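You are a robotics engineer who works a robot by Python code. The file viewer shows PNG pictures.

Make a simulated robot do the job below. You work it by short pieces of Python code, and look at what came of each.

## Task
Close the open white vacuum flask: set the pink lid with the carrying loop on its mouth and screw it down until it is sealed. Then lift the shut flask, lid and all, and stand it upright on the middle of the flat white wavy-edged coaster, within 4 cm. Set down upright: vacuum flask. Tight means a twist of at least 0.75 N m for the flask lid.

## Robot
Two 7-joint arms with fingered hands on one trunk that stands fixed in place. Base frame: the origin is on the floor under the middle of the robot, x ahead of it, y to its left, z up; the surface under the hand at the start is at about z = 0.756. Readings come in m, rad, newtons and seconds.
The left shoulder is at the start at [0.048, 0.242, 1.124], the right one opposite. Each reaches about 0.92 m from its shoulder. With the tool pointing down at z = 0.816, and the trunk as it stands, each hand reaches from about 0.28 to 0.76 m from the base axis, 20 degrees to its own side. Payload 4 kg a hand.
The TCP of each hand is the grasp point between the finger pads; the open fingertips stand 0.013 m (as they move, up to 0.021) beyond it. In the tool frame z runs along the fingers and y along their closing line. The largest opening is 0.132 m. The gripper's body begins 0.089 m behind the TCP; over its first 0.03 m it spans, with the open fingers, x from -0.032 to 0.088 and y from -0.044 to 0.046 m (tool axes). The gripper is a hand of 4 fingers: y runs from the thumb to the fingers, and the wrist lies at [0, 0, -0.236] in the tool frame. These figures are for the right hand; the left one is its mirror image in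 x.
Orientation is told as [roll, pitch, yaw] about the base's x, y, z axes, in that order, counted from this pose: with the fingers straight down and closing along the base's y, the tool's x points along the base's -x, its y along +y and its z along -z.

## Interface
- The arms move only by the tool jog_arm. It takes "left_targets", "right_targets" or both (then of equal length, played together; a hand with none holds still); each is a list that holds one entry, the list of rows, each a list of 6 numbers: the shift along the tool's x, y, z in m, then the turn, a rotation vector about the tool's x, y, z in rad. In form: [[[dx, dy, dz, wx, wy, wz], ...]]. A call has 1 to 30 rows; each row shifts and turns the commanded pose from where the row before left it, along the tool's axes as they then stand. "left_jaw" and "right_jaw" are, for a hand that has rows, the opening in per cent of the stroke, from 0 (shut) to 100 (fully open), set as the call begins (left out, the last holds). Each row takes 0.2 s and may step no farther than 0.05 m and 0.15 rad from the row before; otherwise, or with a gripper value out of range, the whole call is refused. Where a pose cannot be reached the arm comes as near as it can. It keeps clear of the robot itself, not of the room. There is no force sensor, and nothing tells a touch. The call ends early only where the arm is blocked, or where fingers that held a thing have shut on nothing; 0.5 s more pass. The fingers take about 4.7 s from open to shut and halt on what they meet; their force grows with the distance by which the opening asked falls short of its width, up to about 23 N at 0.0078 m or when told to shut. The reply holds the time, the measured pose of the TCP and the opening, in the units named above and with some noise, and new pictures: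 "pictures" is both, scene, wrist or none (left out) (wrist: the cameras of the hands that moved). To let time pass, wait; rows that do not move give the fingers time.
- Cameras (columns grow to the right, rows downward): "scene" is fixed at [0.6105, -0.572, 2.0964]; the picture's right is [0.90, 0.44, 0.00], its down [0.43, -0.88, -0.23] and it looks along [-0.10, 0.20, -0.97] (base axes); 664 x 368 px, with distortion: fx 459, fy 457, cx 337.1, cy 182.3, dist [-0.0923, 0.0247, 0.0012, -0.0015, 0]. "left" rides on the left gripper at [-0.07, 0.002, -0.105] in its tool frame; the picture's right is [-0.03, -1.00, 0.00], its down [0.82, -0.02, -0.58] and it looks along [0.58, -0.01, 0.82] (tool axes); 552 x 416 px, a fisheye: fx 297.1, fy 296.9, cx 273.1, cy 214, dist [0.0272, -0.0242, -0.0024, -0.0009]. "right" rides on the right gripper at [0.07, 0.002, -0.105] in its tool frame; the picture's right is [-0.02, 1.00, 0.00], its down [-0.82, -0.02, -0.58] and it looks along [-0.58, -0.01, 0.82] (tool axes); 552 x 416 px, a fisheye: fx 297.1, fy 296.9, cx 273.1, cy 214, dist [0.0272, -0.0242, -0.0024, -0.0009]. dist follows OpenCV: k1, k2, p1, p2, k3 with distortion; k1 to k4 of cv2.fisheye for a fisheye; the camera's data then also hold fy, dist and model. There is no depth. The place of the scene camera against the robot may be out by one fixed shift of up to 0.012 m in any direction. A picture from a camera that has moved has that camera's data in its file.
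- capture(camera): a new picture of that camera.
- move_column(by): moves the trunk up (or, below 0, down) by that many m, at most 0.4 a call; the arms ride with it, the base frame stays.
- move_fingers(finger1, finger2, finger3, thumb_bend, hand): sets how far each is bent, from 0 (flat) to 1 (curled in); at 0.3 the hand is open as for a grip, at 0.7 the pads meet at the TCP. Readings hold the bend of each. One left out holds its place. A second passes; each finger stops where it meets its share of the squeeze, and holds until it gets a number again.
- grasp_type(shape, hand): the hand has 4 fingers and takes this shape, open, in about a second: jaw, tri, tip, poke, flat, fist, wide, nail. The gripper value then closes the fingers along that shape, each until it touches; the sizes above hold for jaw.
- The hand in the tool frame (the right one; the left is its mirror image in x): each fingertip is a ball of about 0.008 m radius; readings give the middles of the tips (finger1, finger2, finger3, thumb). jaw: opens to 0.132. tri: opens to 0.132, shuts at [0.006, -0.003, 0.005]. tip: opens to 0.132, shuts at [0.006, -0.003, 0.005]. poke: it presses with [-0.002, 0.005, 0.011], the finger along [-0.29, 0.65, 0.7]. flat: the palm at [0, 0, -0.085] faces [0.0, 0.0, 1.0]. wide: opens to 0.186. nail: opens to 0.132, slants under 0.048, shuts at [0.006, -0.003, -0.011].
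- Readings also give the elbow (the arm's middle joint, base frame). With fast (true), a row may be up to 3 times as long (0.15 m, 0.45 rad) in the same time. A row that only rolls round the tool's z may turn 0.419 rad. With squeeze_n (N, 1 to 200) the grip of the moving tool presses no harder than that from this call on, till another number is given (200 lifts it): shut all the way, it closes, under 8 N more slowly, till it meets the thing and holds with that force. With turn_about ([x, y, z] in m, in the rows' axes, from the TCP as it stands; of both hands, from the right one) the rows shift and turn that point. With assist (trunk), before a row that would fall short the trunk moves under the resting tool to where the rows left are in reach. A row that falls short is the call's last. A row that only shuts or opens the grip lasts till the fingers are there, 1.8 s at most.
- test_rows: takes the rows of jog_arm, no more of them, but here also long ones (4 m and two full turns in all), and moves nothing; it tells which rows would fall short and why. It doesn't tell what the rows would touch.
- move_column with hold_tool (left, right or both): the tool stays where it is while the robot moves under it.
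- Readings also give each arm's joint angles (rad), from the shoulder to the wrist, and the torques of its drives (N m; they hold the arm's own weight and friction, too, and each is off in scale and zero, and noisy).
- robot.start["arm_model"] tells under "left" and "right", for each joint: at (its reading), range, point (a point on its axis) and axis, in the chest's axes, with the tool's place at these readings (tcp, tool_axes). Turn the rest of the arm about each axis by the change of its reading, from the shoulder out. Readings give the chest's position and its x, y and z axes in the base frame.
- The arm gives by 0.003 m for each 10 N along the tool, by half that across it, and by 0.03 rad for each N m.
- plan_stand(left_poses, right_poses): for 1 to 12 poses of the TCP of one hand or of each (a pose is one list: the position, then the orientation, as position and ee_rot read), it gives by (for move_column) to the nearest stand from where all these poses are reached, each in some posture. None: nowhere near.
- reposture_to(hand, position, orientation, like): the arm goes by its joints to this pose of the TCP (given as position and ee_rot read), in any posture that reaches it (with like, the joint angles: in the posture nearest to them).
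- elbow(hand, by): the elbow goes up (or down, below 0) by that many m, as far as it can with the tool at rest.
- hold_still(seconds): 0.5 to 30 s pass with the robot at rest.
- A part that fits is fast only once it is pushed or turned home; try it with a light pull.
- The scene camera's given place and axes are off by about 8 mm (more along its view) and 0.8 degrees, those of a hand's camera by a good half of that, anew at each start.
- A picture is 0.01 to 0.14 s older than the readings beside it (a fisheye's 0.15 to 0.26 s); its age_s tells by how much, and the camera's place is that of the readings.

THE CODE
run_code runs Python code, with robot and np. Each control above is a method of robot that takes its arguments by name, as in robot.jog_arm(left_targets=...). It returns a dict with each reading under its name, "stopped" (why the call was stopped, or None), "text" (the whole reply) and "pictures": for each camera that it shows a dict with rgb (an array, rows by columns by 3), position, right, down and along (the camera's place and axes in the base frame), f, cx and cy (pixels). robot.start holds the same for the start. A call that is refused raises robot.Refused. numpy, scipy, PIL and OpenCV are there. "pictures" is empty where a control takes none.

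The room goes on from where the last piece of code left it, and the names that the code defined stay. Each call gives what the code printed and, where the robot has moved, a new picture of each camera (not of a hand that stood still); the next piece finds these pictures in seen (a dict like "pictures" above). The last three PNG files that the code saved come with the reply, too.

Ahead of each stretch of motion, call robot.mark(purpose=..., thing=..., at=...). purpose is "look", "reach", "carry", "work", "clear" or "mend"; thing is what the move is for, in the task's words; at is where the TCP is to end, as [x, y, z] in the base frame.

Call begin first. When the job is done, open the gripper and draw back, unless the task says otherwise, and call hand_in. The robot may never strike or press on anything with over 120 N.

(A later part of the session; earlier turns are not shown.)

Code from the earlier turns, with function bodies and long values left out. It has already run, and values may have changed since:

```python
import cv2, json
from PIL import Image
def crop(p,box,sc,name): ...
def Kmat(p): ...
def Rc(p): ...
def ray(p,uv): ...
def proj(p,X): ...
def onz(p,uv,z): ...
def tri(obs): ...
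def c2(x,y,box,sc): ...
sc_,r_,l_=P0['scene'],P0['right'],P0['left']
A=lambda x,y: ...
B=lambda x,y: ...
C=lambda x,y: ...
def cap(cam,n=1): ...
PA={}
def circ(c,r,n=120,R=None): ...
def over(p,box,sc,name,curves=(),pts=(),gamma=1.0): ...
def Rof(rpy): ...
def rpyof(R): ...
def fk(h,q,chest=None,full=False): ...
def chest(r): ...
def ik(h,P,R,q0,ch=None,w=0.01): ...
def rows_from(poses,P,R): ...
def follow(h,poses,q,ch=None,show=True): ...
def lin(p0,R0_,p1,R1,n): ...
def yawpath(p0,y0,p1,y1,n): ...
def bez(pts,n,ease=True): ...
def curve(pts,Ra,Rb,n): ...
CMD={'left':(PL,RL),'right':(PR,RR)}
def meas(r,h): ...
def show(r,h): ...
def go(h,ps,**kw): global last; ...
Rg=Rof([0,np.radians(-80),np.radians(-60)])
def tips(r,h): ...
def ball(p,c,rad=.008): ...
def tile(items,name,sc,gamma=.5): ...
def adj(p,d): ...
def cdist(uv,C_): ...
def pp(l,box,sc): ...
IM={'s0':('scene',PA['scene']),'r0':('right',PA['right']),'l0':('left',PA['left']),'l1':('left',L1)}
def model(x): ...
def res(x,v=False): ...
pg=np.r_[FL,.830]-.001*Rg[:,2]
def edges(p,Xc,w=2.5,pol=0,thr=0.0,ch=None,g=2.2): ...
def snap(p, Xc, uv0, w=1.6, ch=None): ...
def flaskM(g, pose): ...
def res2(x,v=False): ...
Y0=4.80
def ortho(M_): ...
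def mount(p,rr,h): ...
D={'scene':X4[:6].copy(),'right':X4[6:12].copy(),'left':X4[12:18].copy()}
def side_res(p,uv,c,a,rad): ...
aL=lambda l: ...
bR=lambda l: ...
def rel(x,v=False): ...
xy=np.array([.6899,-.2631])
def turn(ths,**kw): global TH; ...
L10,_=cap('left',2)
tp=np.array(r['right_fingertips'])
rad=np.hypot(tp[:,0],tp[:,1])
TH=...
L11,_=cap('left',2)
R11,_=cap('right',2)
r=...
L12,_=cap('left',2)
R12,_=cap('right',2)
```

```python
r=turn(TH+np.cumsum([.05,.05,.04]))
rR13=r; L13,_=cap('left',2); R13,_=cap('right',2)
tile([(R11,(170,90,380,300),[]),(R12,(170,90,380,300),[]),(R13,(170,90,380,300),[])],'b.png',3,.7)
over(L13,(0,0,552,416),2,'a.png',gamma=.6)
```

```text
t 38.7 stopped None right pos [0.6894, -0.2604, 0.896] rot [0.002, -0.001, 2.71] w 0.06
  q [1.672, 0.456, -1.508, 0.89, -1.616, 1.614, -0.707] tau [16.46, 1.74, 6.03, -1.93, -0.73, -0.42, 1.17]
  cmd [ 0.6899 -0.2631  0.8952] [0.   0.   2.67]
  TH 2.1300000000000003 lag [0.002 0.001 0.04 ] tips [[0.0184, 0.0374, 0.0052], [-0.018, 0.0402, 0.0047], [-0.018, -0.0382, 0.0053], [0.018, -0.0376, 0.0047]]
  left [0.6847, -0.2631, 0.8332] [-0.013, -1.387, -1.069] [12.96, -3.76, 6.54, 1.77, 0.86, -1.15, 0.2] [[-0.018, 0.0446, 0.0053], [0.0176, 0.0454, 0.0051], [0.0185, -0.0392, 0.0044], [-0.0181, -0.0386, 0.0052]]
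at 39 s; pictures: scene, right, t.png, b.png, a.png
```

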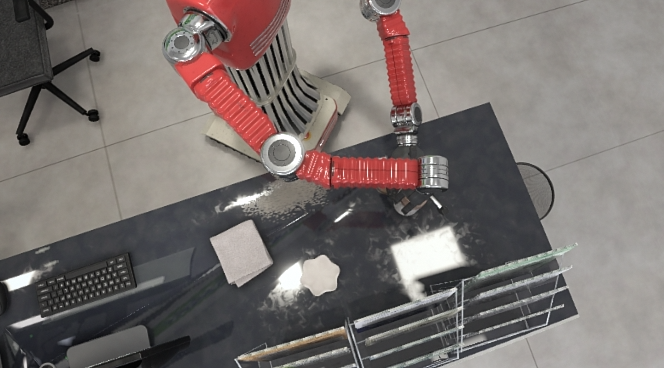

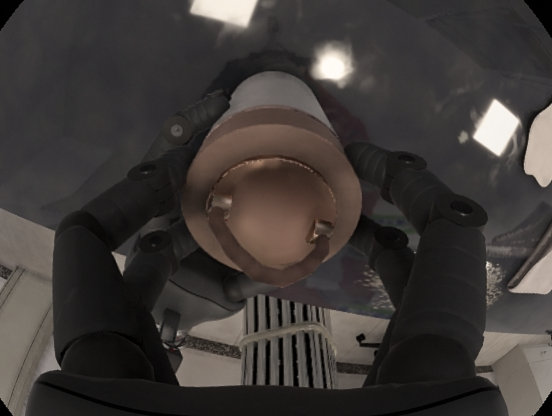

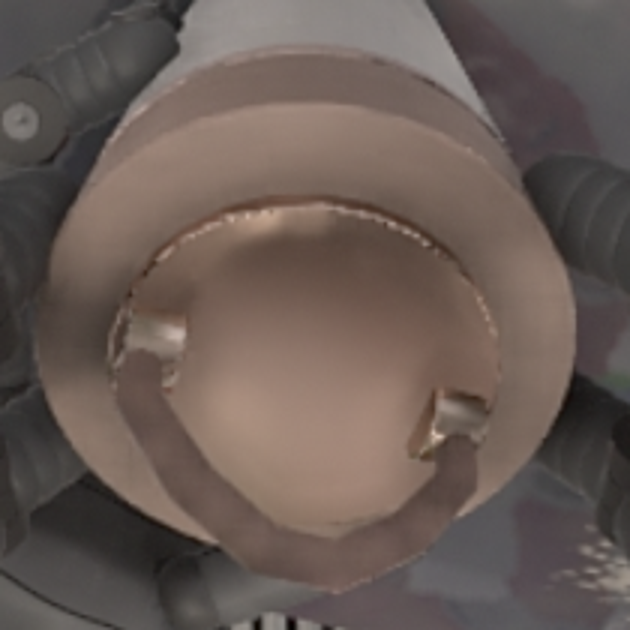

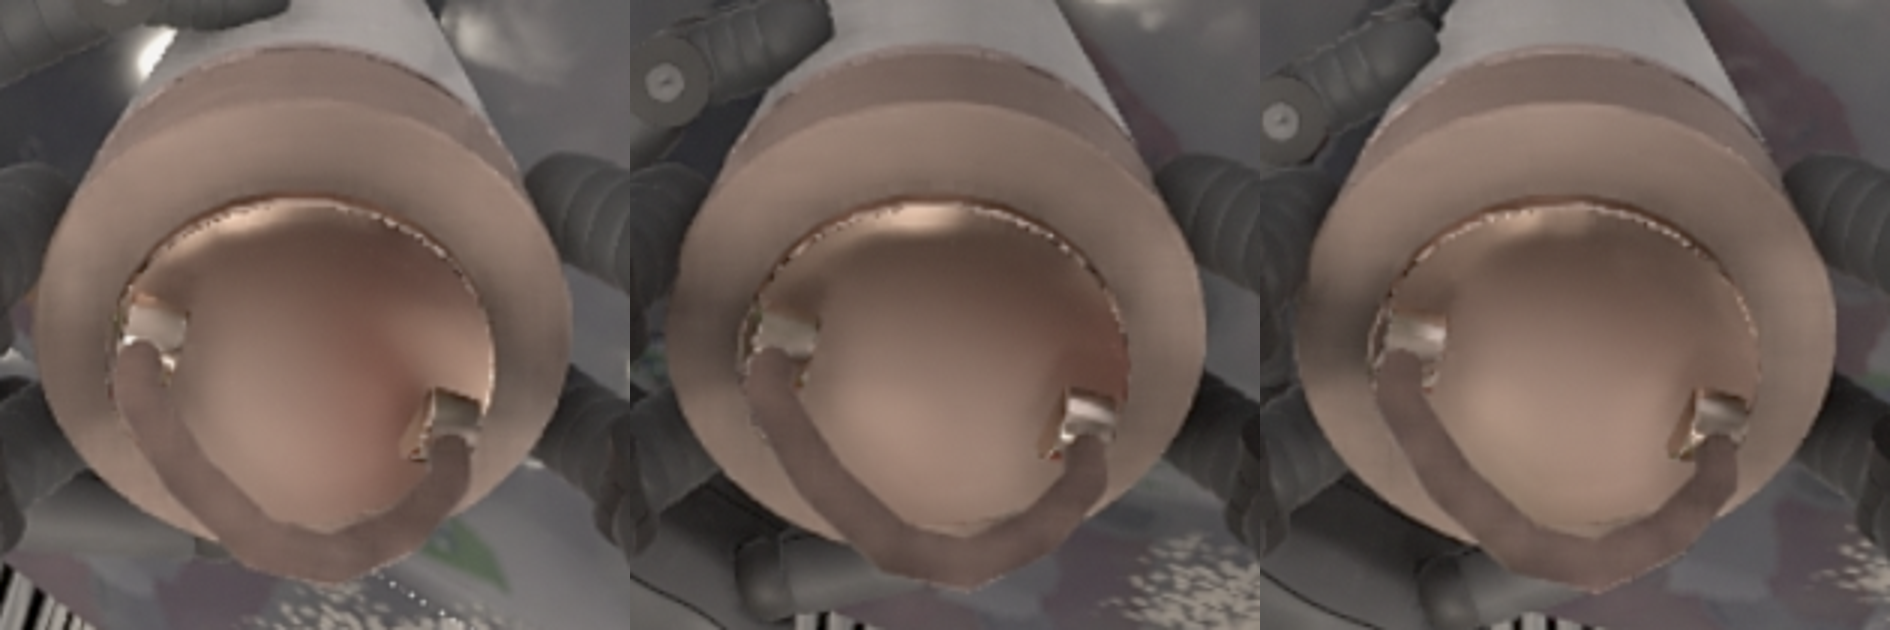

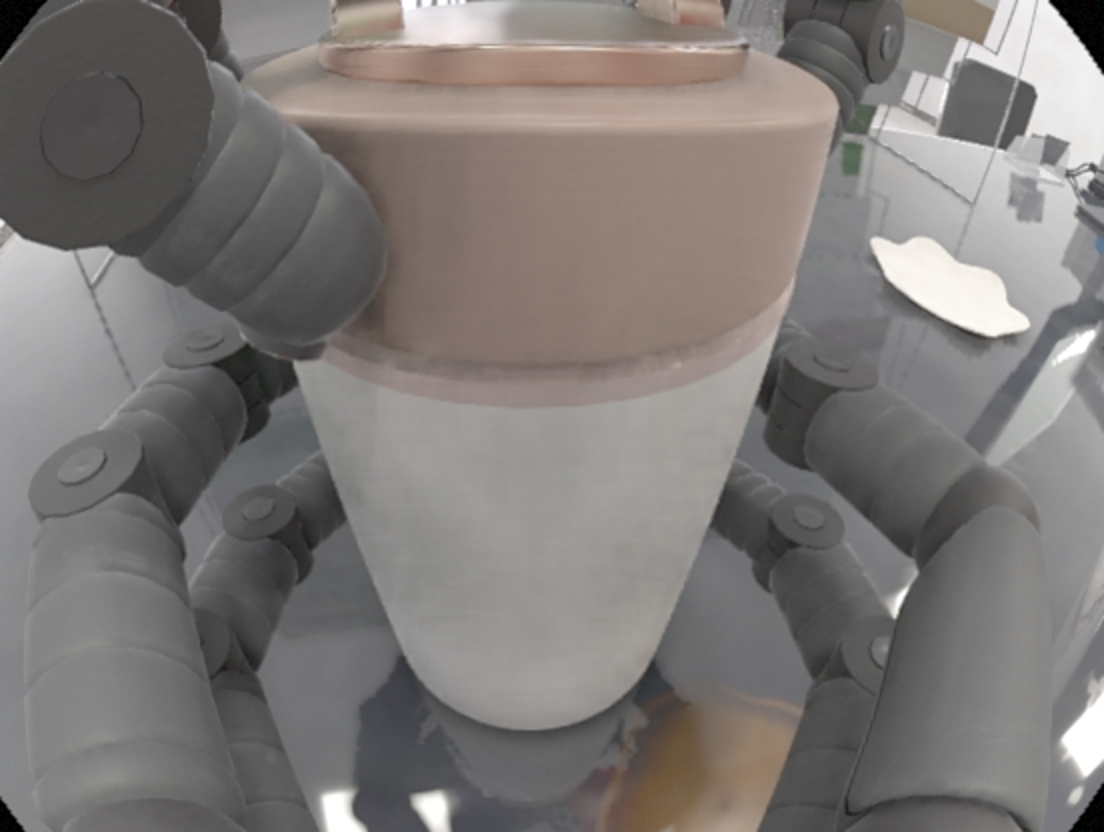

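```python
def blob(p,seed,thr):
    a=np.asarray(p['rgb'],float).mean(2); a=cv2.resize(a,None,fx=4,fy=4,interpolation=cv2.INTER_CUBIC)
    m=(a>thr).astype(np.uint8); n,lab=cv2.connectedComponents(m); m=(lab==lab[int(seed[1]*4),int(seed[0]*4)]).astype(np.uint8)
    c=max(cv2.findContours(m,cv2.RETR_EXTERNAL,cv2.CHAIN_APPROX_NONE)[0],key=len).reshape(-1,2); return (c+.5)/4-.5
views=[('r0',adj(IM['r0'][1],D['right']),(193,233),140),('r3',adj(IM['r3'][1],D['right']),(293,319),120),('l1',adj(IM['l1'][1],D['left']),(455,125),185),('l2',adj(IM['l2'][1],D['left']),(483,150),195)]
for z in (.758,.762,.766,.77):
    o=[]
    for k,p,sd_,th in views:
        Xc=onz(p,blob(p,sd_,th),z)[:,:2]; m=cv2.moments((Xc*1000).astype(np.float32)); o.append((k,round(m['m10']/m['m00'],1),round(m['m01']/m['m00'],1),round(float(np.sqrt(m['m00']/np.pi)),1)))
    print(z,o,onz(adj(sc_,D['scene']),A(181,753),z))
print(onz(adj(sc_,D['scene']),[c2(620,445,(200,210),4),c2(1020,312,(200,210),4),c2(150,585,(200,210),4),c2(580,465,(200,210),4)],1.1))
```

```text
0.758 [('r0', 559.4, -573.2, 56.7), ('r3', 554.3, -579.1, 56.9), ('l1', 549.1, -582.6, 56.4), ('l2', 550.8, -574.4, 55.1)] [[ 0.5543 -0.569   0.758 ]]
0.762 [('r0', 556.2, -571.6, 56.2), ('r3', 553.5, -573.3, 55.9), ('l1', 550.6, -571.7, 55.1), ('l2', 553.3, -564.6, 53.7)] [[ 0.5545 -0.569   0.762 ]]
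0.766 [('r0', 552.9, -570.1, 55.7), ('r3', 552.7, -567.5, 55.0), ('l1', 552.1, -560.8, 53.7), ('l2', 555.8, -554.8, 52.2)] [[ 0.5547 -0.569   0.766 ]]
0.77 [('r0', 549.7, -568.5, 55.1), ('r3', 551.9, -561.6, 54.0), ('l1', 553.5, -550.0, 52.4), ('l2', 558.3, -545.0, 50.8)] [[ 0.5549 -0.569   0.77  ]]
[[ 0.6807 -0.6225  1.1   ]
 [ 0.844  -0.4629  1.1   ]
 [ 0.4921 -0.8001  1.1   ]
 [ 0.6663 -0.6413  1.1   ]]
at 39 s; pictures: none, as the robot has not moved
```

```python
CO=np.array([.5535,-.569])
pb=pg-.11*Rg[:,2]+np.array([0,0,.02])
psl=curve([pg,pg-.06*Rg[:,2],pb],Rg,Rg,6)
print(robot.test_rows(left_targets=[rows_from(psl,*CMD['left'])])['text'])
p0=CMD['right'][0]; ya=Y0-TH; yb=3.6; pc=np.r_[CO,.914]
Xs,u=bez([p0,p0+[0,0,.07],np.r_[(p0[:2]+CO)/2+[-.02,.01],.97],np.r_[CO,.97],pc],16)
uu=np.clip((u-.1)/.8,0,1)
psr=[(x,Rof([0,0,ya+(yb-ya)*t])) for x,t in zip(Xs,uu)]; print(Xs)
print(robot.test_rows(right_targets=[rows_from(psr,*CMD['right'])])['text'])
robot.mark(purpose='clear',thing='vacuum flask',at=pb.tolist())
r=go('left',[CMD['left']],left_jaw=82)
r=go('left',psl); show(r,'right'); rR14=r
```

```text
every row is in reach
left fingertips at the last pose, as now bent (base frame): [[0.676, -0.154, 0.888], [0.672, -0.148, 0.853], [0.598, -0.19, 0.853], [0.603, -0.196, 0.888]]
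[[ 0.6889 -0.2648  0.907 ]
 [ 0.6844 -0.2724  0.921 ]
 [ 0.6763 -0.2867  0.9334]
 [ 0.6658 -0.306   0.943 ]
 [ 0.654  -0.3288  0.9502]
 [ 0.6414 -0.3541  0.9553]
 [ 0.6285 -0.381   0.9587]
 [ 0.6158 -0.4088  0.9605]
 [ 0.6034 -0.4369  0.9608]
 [ 0.5918 -0.4646  0.9597]
 [ 0.5812 -0.4911  0.957 ]
 [ 0.5719 -0.5156  0.9526]
 [ 0.564  -0.5374  0.9462]
 [ 0.558  -0.555   0.9372]
 [ 0.5544 -0.5661  0.9255]
 [ 0.5535 -0.569   0.914 ]]
every row is in reach
right fingertips at the last pose, as now bent (base frame): [[0.587, -0.595, 0.909], [0.555, -0.613, 0.909], [0.521, -0.543, 0.909], [0.554, -0.528, 0.909]]
t 40.5 stopped None left pos [0.6863, -0.2635, 0.8325] rot [-0.013, -1.391, -1.034] w 0.1101
  q [1.278, -0.108, -1.665, 0.789, -2.416, -0.157, -1.007] tau [13.12, -4.11, 6.68, 1.94, 0.36, -1.38, -0.18]
  cmd [ 0.6879 -0.2631  0.8302] [-0.     -1.3963 -1.0472]
t 42.3 stopped None left pos [0.633, -0.1691, 0.8712] rot [-0.013, -1.391, -1.034] w 0.1097
  q [1.117, 0.281, -1.358, 1.435, -2.496, 0.155, -1.178] tau [12.28, -1.81, 8.55, 4.3, 0.26, -1.56, -0.18]
  cmd [ 0.6337 -0.1693  0.8693] [-0.     -1.3963 -1.0472]
t 42.3 stopped None right pos [0.6903, -0.2634, 0.8967] rot [0.0, -0.001, 2.671] w 0.06
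  q [1.67, 0.454, -1.506, 0.88, -1.614, 1.613, -0.674] tau [16.41, 0.33, 6.0, 0.27, -0.18, 0.0, 0.02]
at 42 s; pictures: scene, left
```

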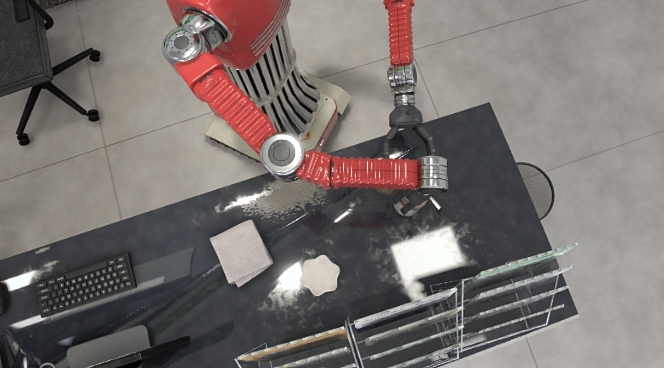

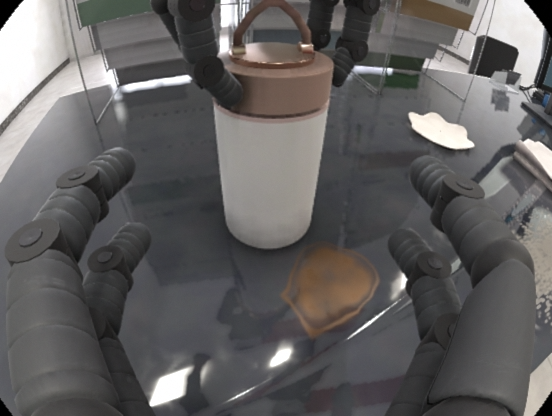

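```python
robot.mark(purpose='carry',thing='vacuum flask',at=[*CO.tolist(),.90])
psr2=[(p0+[0,0,.005],Rof([0,0,ya]))]+[(x+[0,0,.003*(i<1)],R_) for i,(x,R_) in enumerate(psr)]
r=go('right',psr2); rR15=r; print(r['right_fingertips'],r['right_elbow'])
L15,_=cap('left',3); over(L15,(370,0,520,170),6,'a.png')
```

```text
t 46.1 stopped None right pos [0.5531, -0.5689, 0.9147] rot [-0.003, -0.002, -2.683] w 0.06
  q [1.682, 1.133, -1.489, 1.169, -1.602, 1.649, -1.995] tau [12.27, -0.05, 8.57, 0.56, 0.07, -0.04, 0.02]
  cmd [ 0.5535 -0.569   0.914 ] [ 0.      0.     -2.6832]
[[0.0184, 0.0374, 0.0052], [-0.018, 0.0402, 0.0047], [-0.018, -0.0382, 0.0053], [0.0193, -0.0367, 0.0046]] [0.2236, -0.5514, 1.1296]
at 46 s; pictures: scene, right, a.png
```

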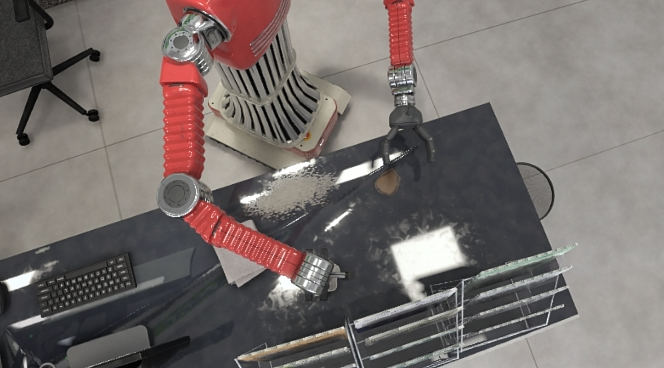

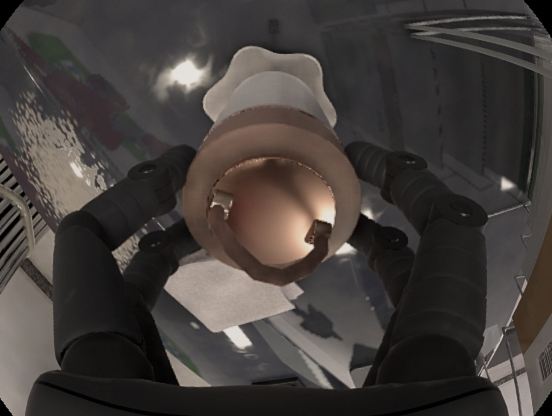

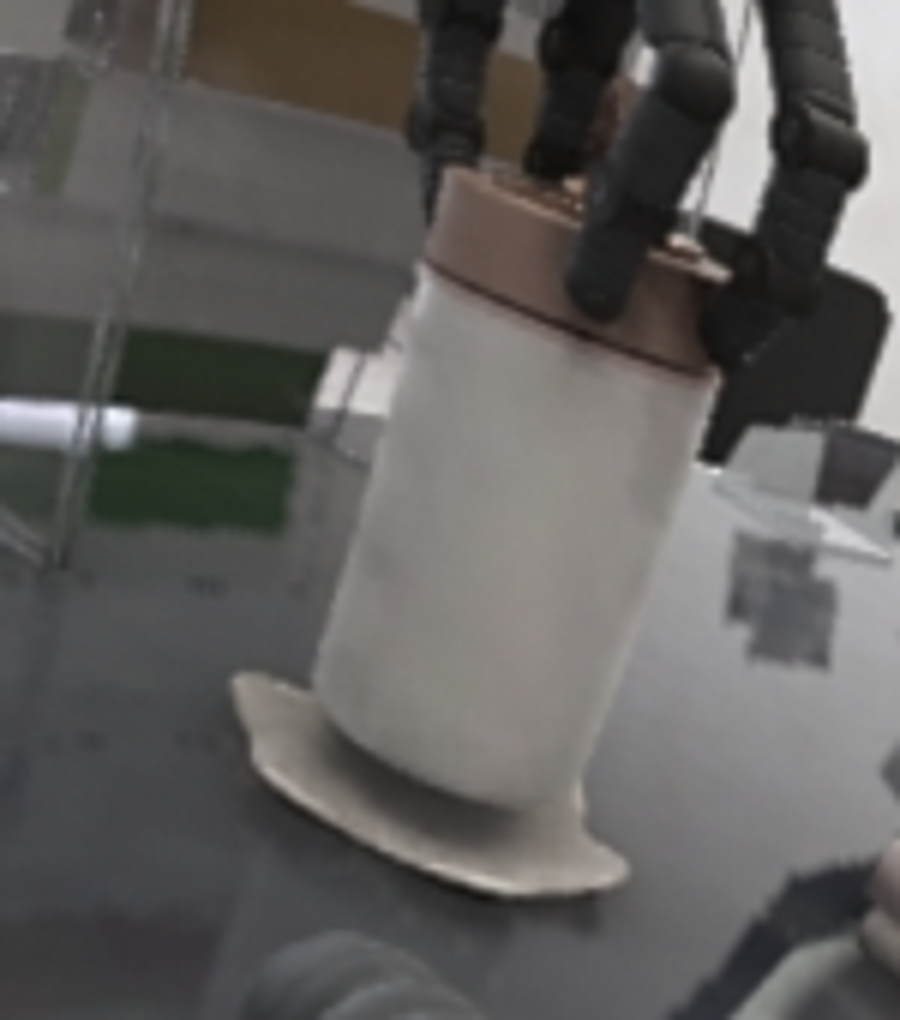

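```python
Rb=CMD['right'][1]
r=go('right',[(np.r_[CO,z],Rb) for z in (.910,.906,.903,.9005,.8985)]); rR16=r
L16,_=cap('left',3); over(L16,(370,0,520,170),6,'a.png')
```

```text
t 47.6 stopped None right pos [0.5539, -0.5694, 0.8989] rot [-0.002, 0.0, -2.684] w 0.06
  q [1.655, 1.133, -1.492, 1.169, -1.602, 1.62, -1.993] tau [11.47, -0.11, 7.3, 0.39, 0.32, 0.16, -0.03]
  cmd [ 0.5535 -0.569   0.8985] [ 0.      0.     -2.6832]
at 48 s; pictures: scene, right, a.png
```

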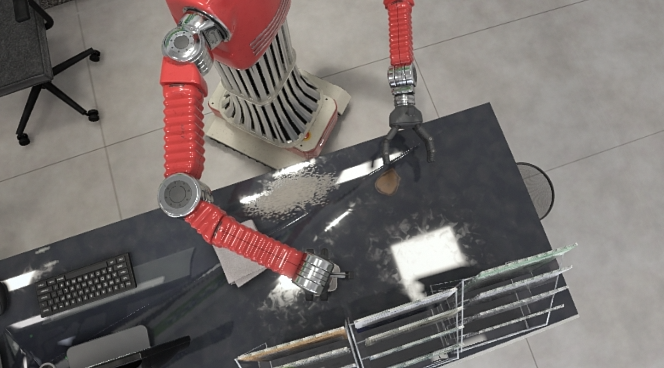

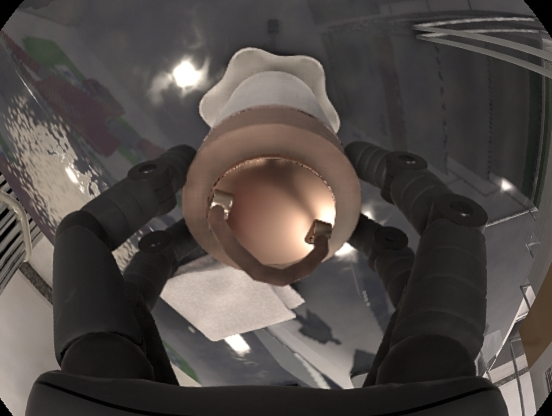

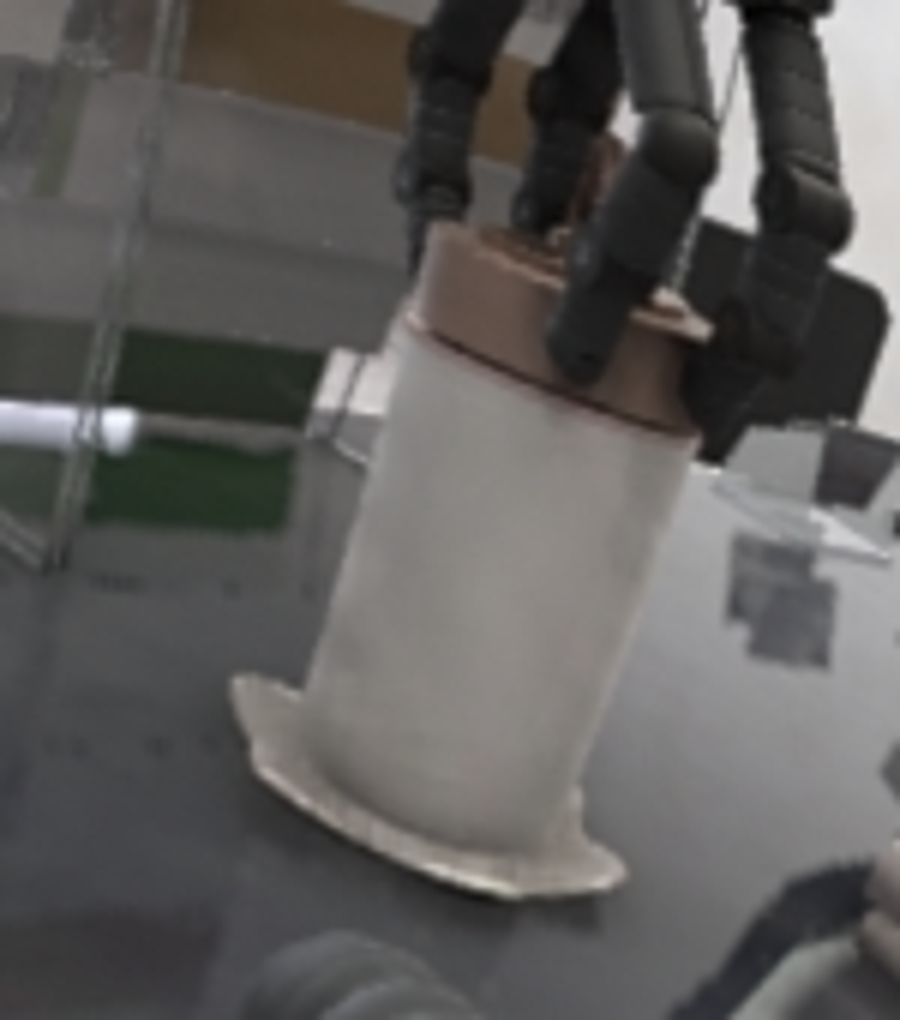

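```python
p0=CMD['right'][0]; pe=np.array([.47,-.48,1.03])
ps=curve([p0,p0+[0,0,.11],p0+[0,0,.125],p0+[0,0,.13],pe],Rb,Rb,10); print(np.array([p for p,_ in ps]))
t=robot.test_rows(right_targets=[rows_from(ps,*CMD['right'])])['text']; print(t)
robot.mark(purpose='clear',thing='vacuum flask',at=pe.tolist())
r=go('right',[CMD['right']],right_jaw=78)
if t.startswith('every') and r['right_gripper_width']>.09:
    r=go('right',ps)
rE=r
LE,_=cap('left',3); SE,_=cap('scene',3); RE,_=cap('right',3)
over(LE,(370,0,520,170),6,'a.png')
over(adj(SE,D['scene']),(285,240,360,310),10,'b.png',pts=[[*CO,.763],[*CO,.905]])
d=np.abs(SE['rgb']-PA['scene']['rgb']).mean(2); Image.fromarray(np.clip(d*4,0,255).astype(np.uint8)).resize((1328,736)).save('c.png')
```

```text
[[ 0.5535 -0.569   0.9118]
 [ 0.5535 -0.569   0.9319]
 [ 0.5534 -0.5689  0.957 ]
 [ 0.5529 -0.5684  0.9855]
 [ 0.5479 -0.563   1.0143]
 [ 0.5294 -0.5433  1.026 ]
 [ 0.51   -0.5226  1.0285]
 [ 0.4928 -0.5043  1.0294]
 [ 0.4791 -0.4897  1.0298]
 [ 0.47   -0.48    1.03  ]]
every row is in reach
right fingertips at the last pose, as now bent (base frame): [[0.503, -0.506, 1.025], [0.472, -0.524, 1.025], [0.437, -0.454, 1.025], [0.471, -0.439, 1.025]]
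t 49.3 stopped None right pos [0.5545, -0.5677, 0.8979] rot [-0.002, -0.002, -2.684] w 0.1011
  q [1.655, 1.131, -1.492, 1.166, -1.602, 1.618, -1.995] tau [11.81, 0.4, 7.68, -0.01, 0.1, 0.03, -0.03]
  cmd [ 0.5535 -0.569   0.8985] [ 0.      0.     -2.6832]
t 51.7 stopped None right pos [0.4695, -0.4807, 1.0304] rot [0.002, 0.0, -2.684] w 0.1012
  q [1.878, 1.281, -1.41, 1.663, -1.478, 1.915, -1.627] tau [9.16, -3.07, 8.12, -0.96, 0.17, 0.06, -0.06]
  cmd [ 0.47 -0.48  1.03] [ 0.      0.     -2.6832]
at 52 s; pictures: scene, right, a.png, b.png, c.png
```

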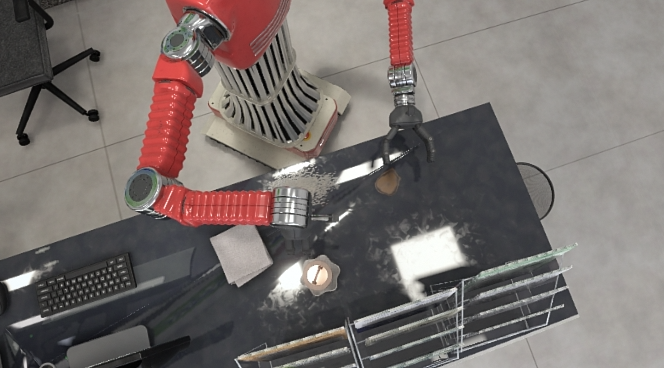

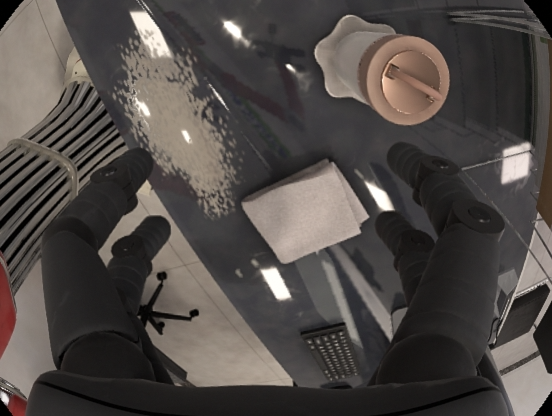

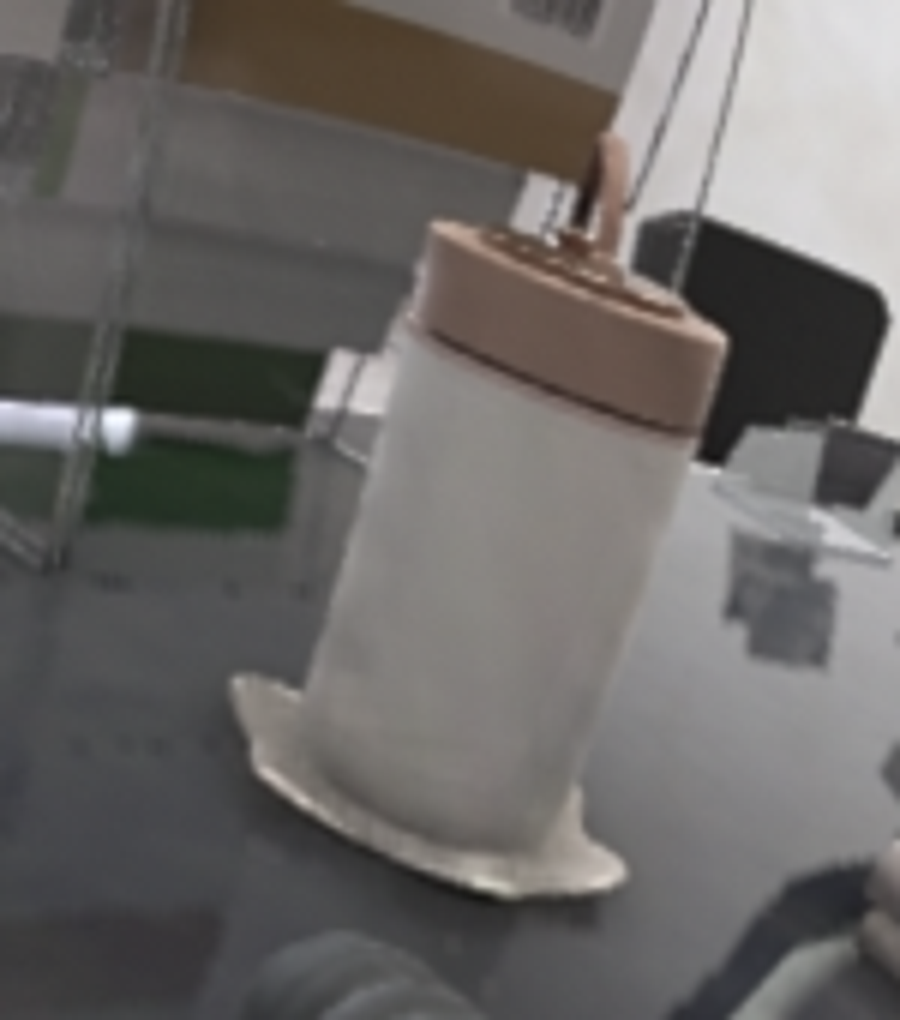

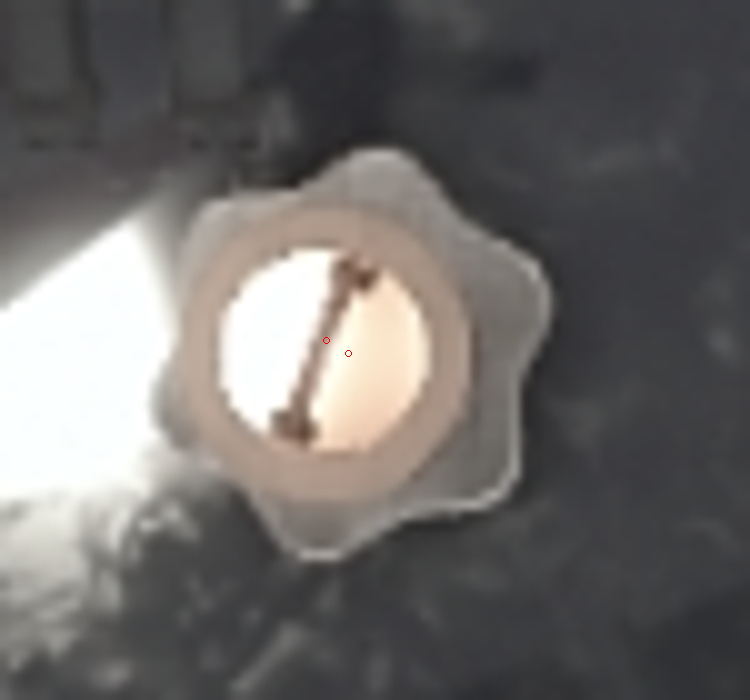

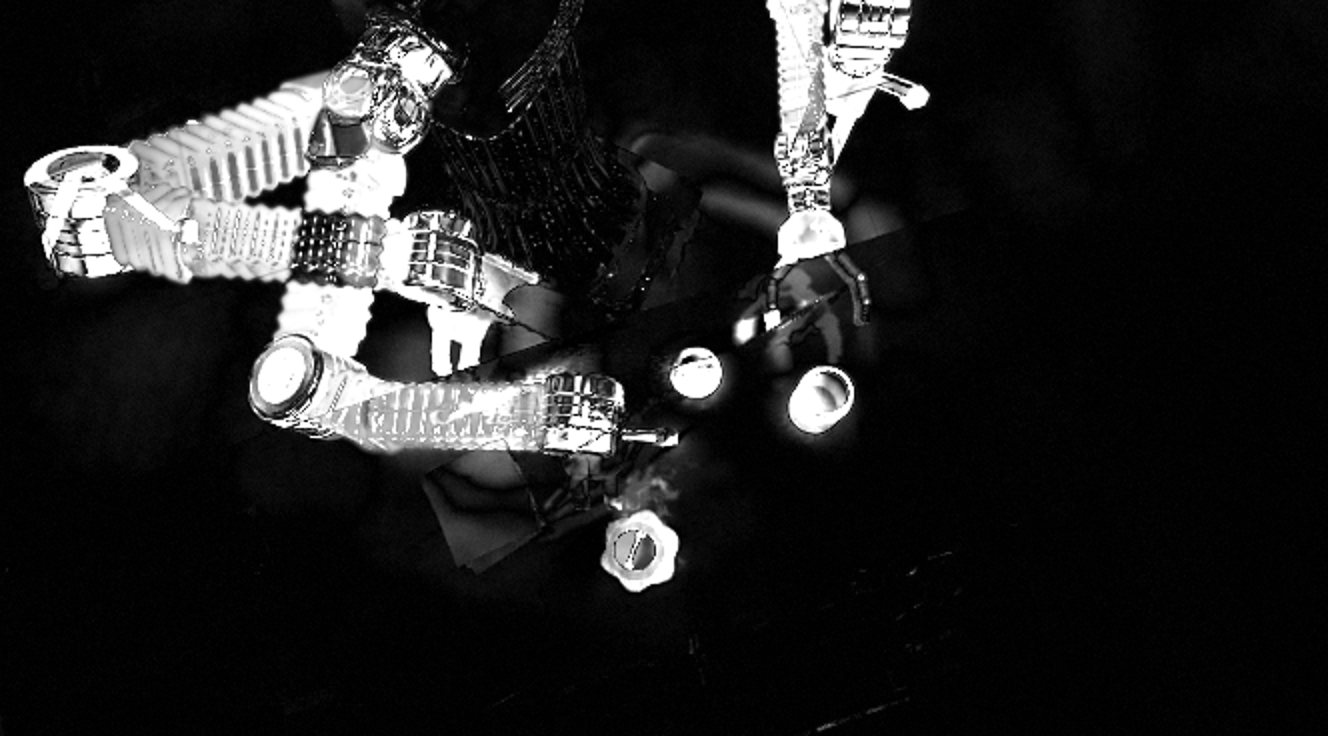

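Request:
hand_in()

```text
Handed in.
```

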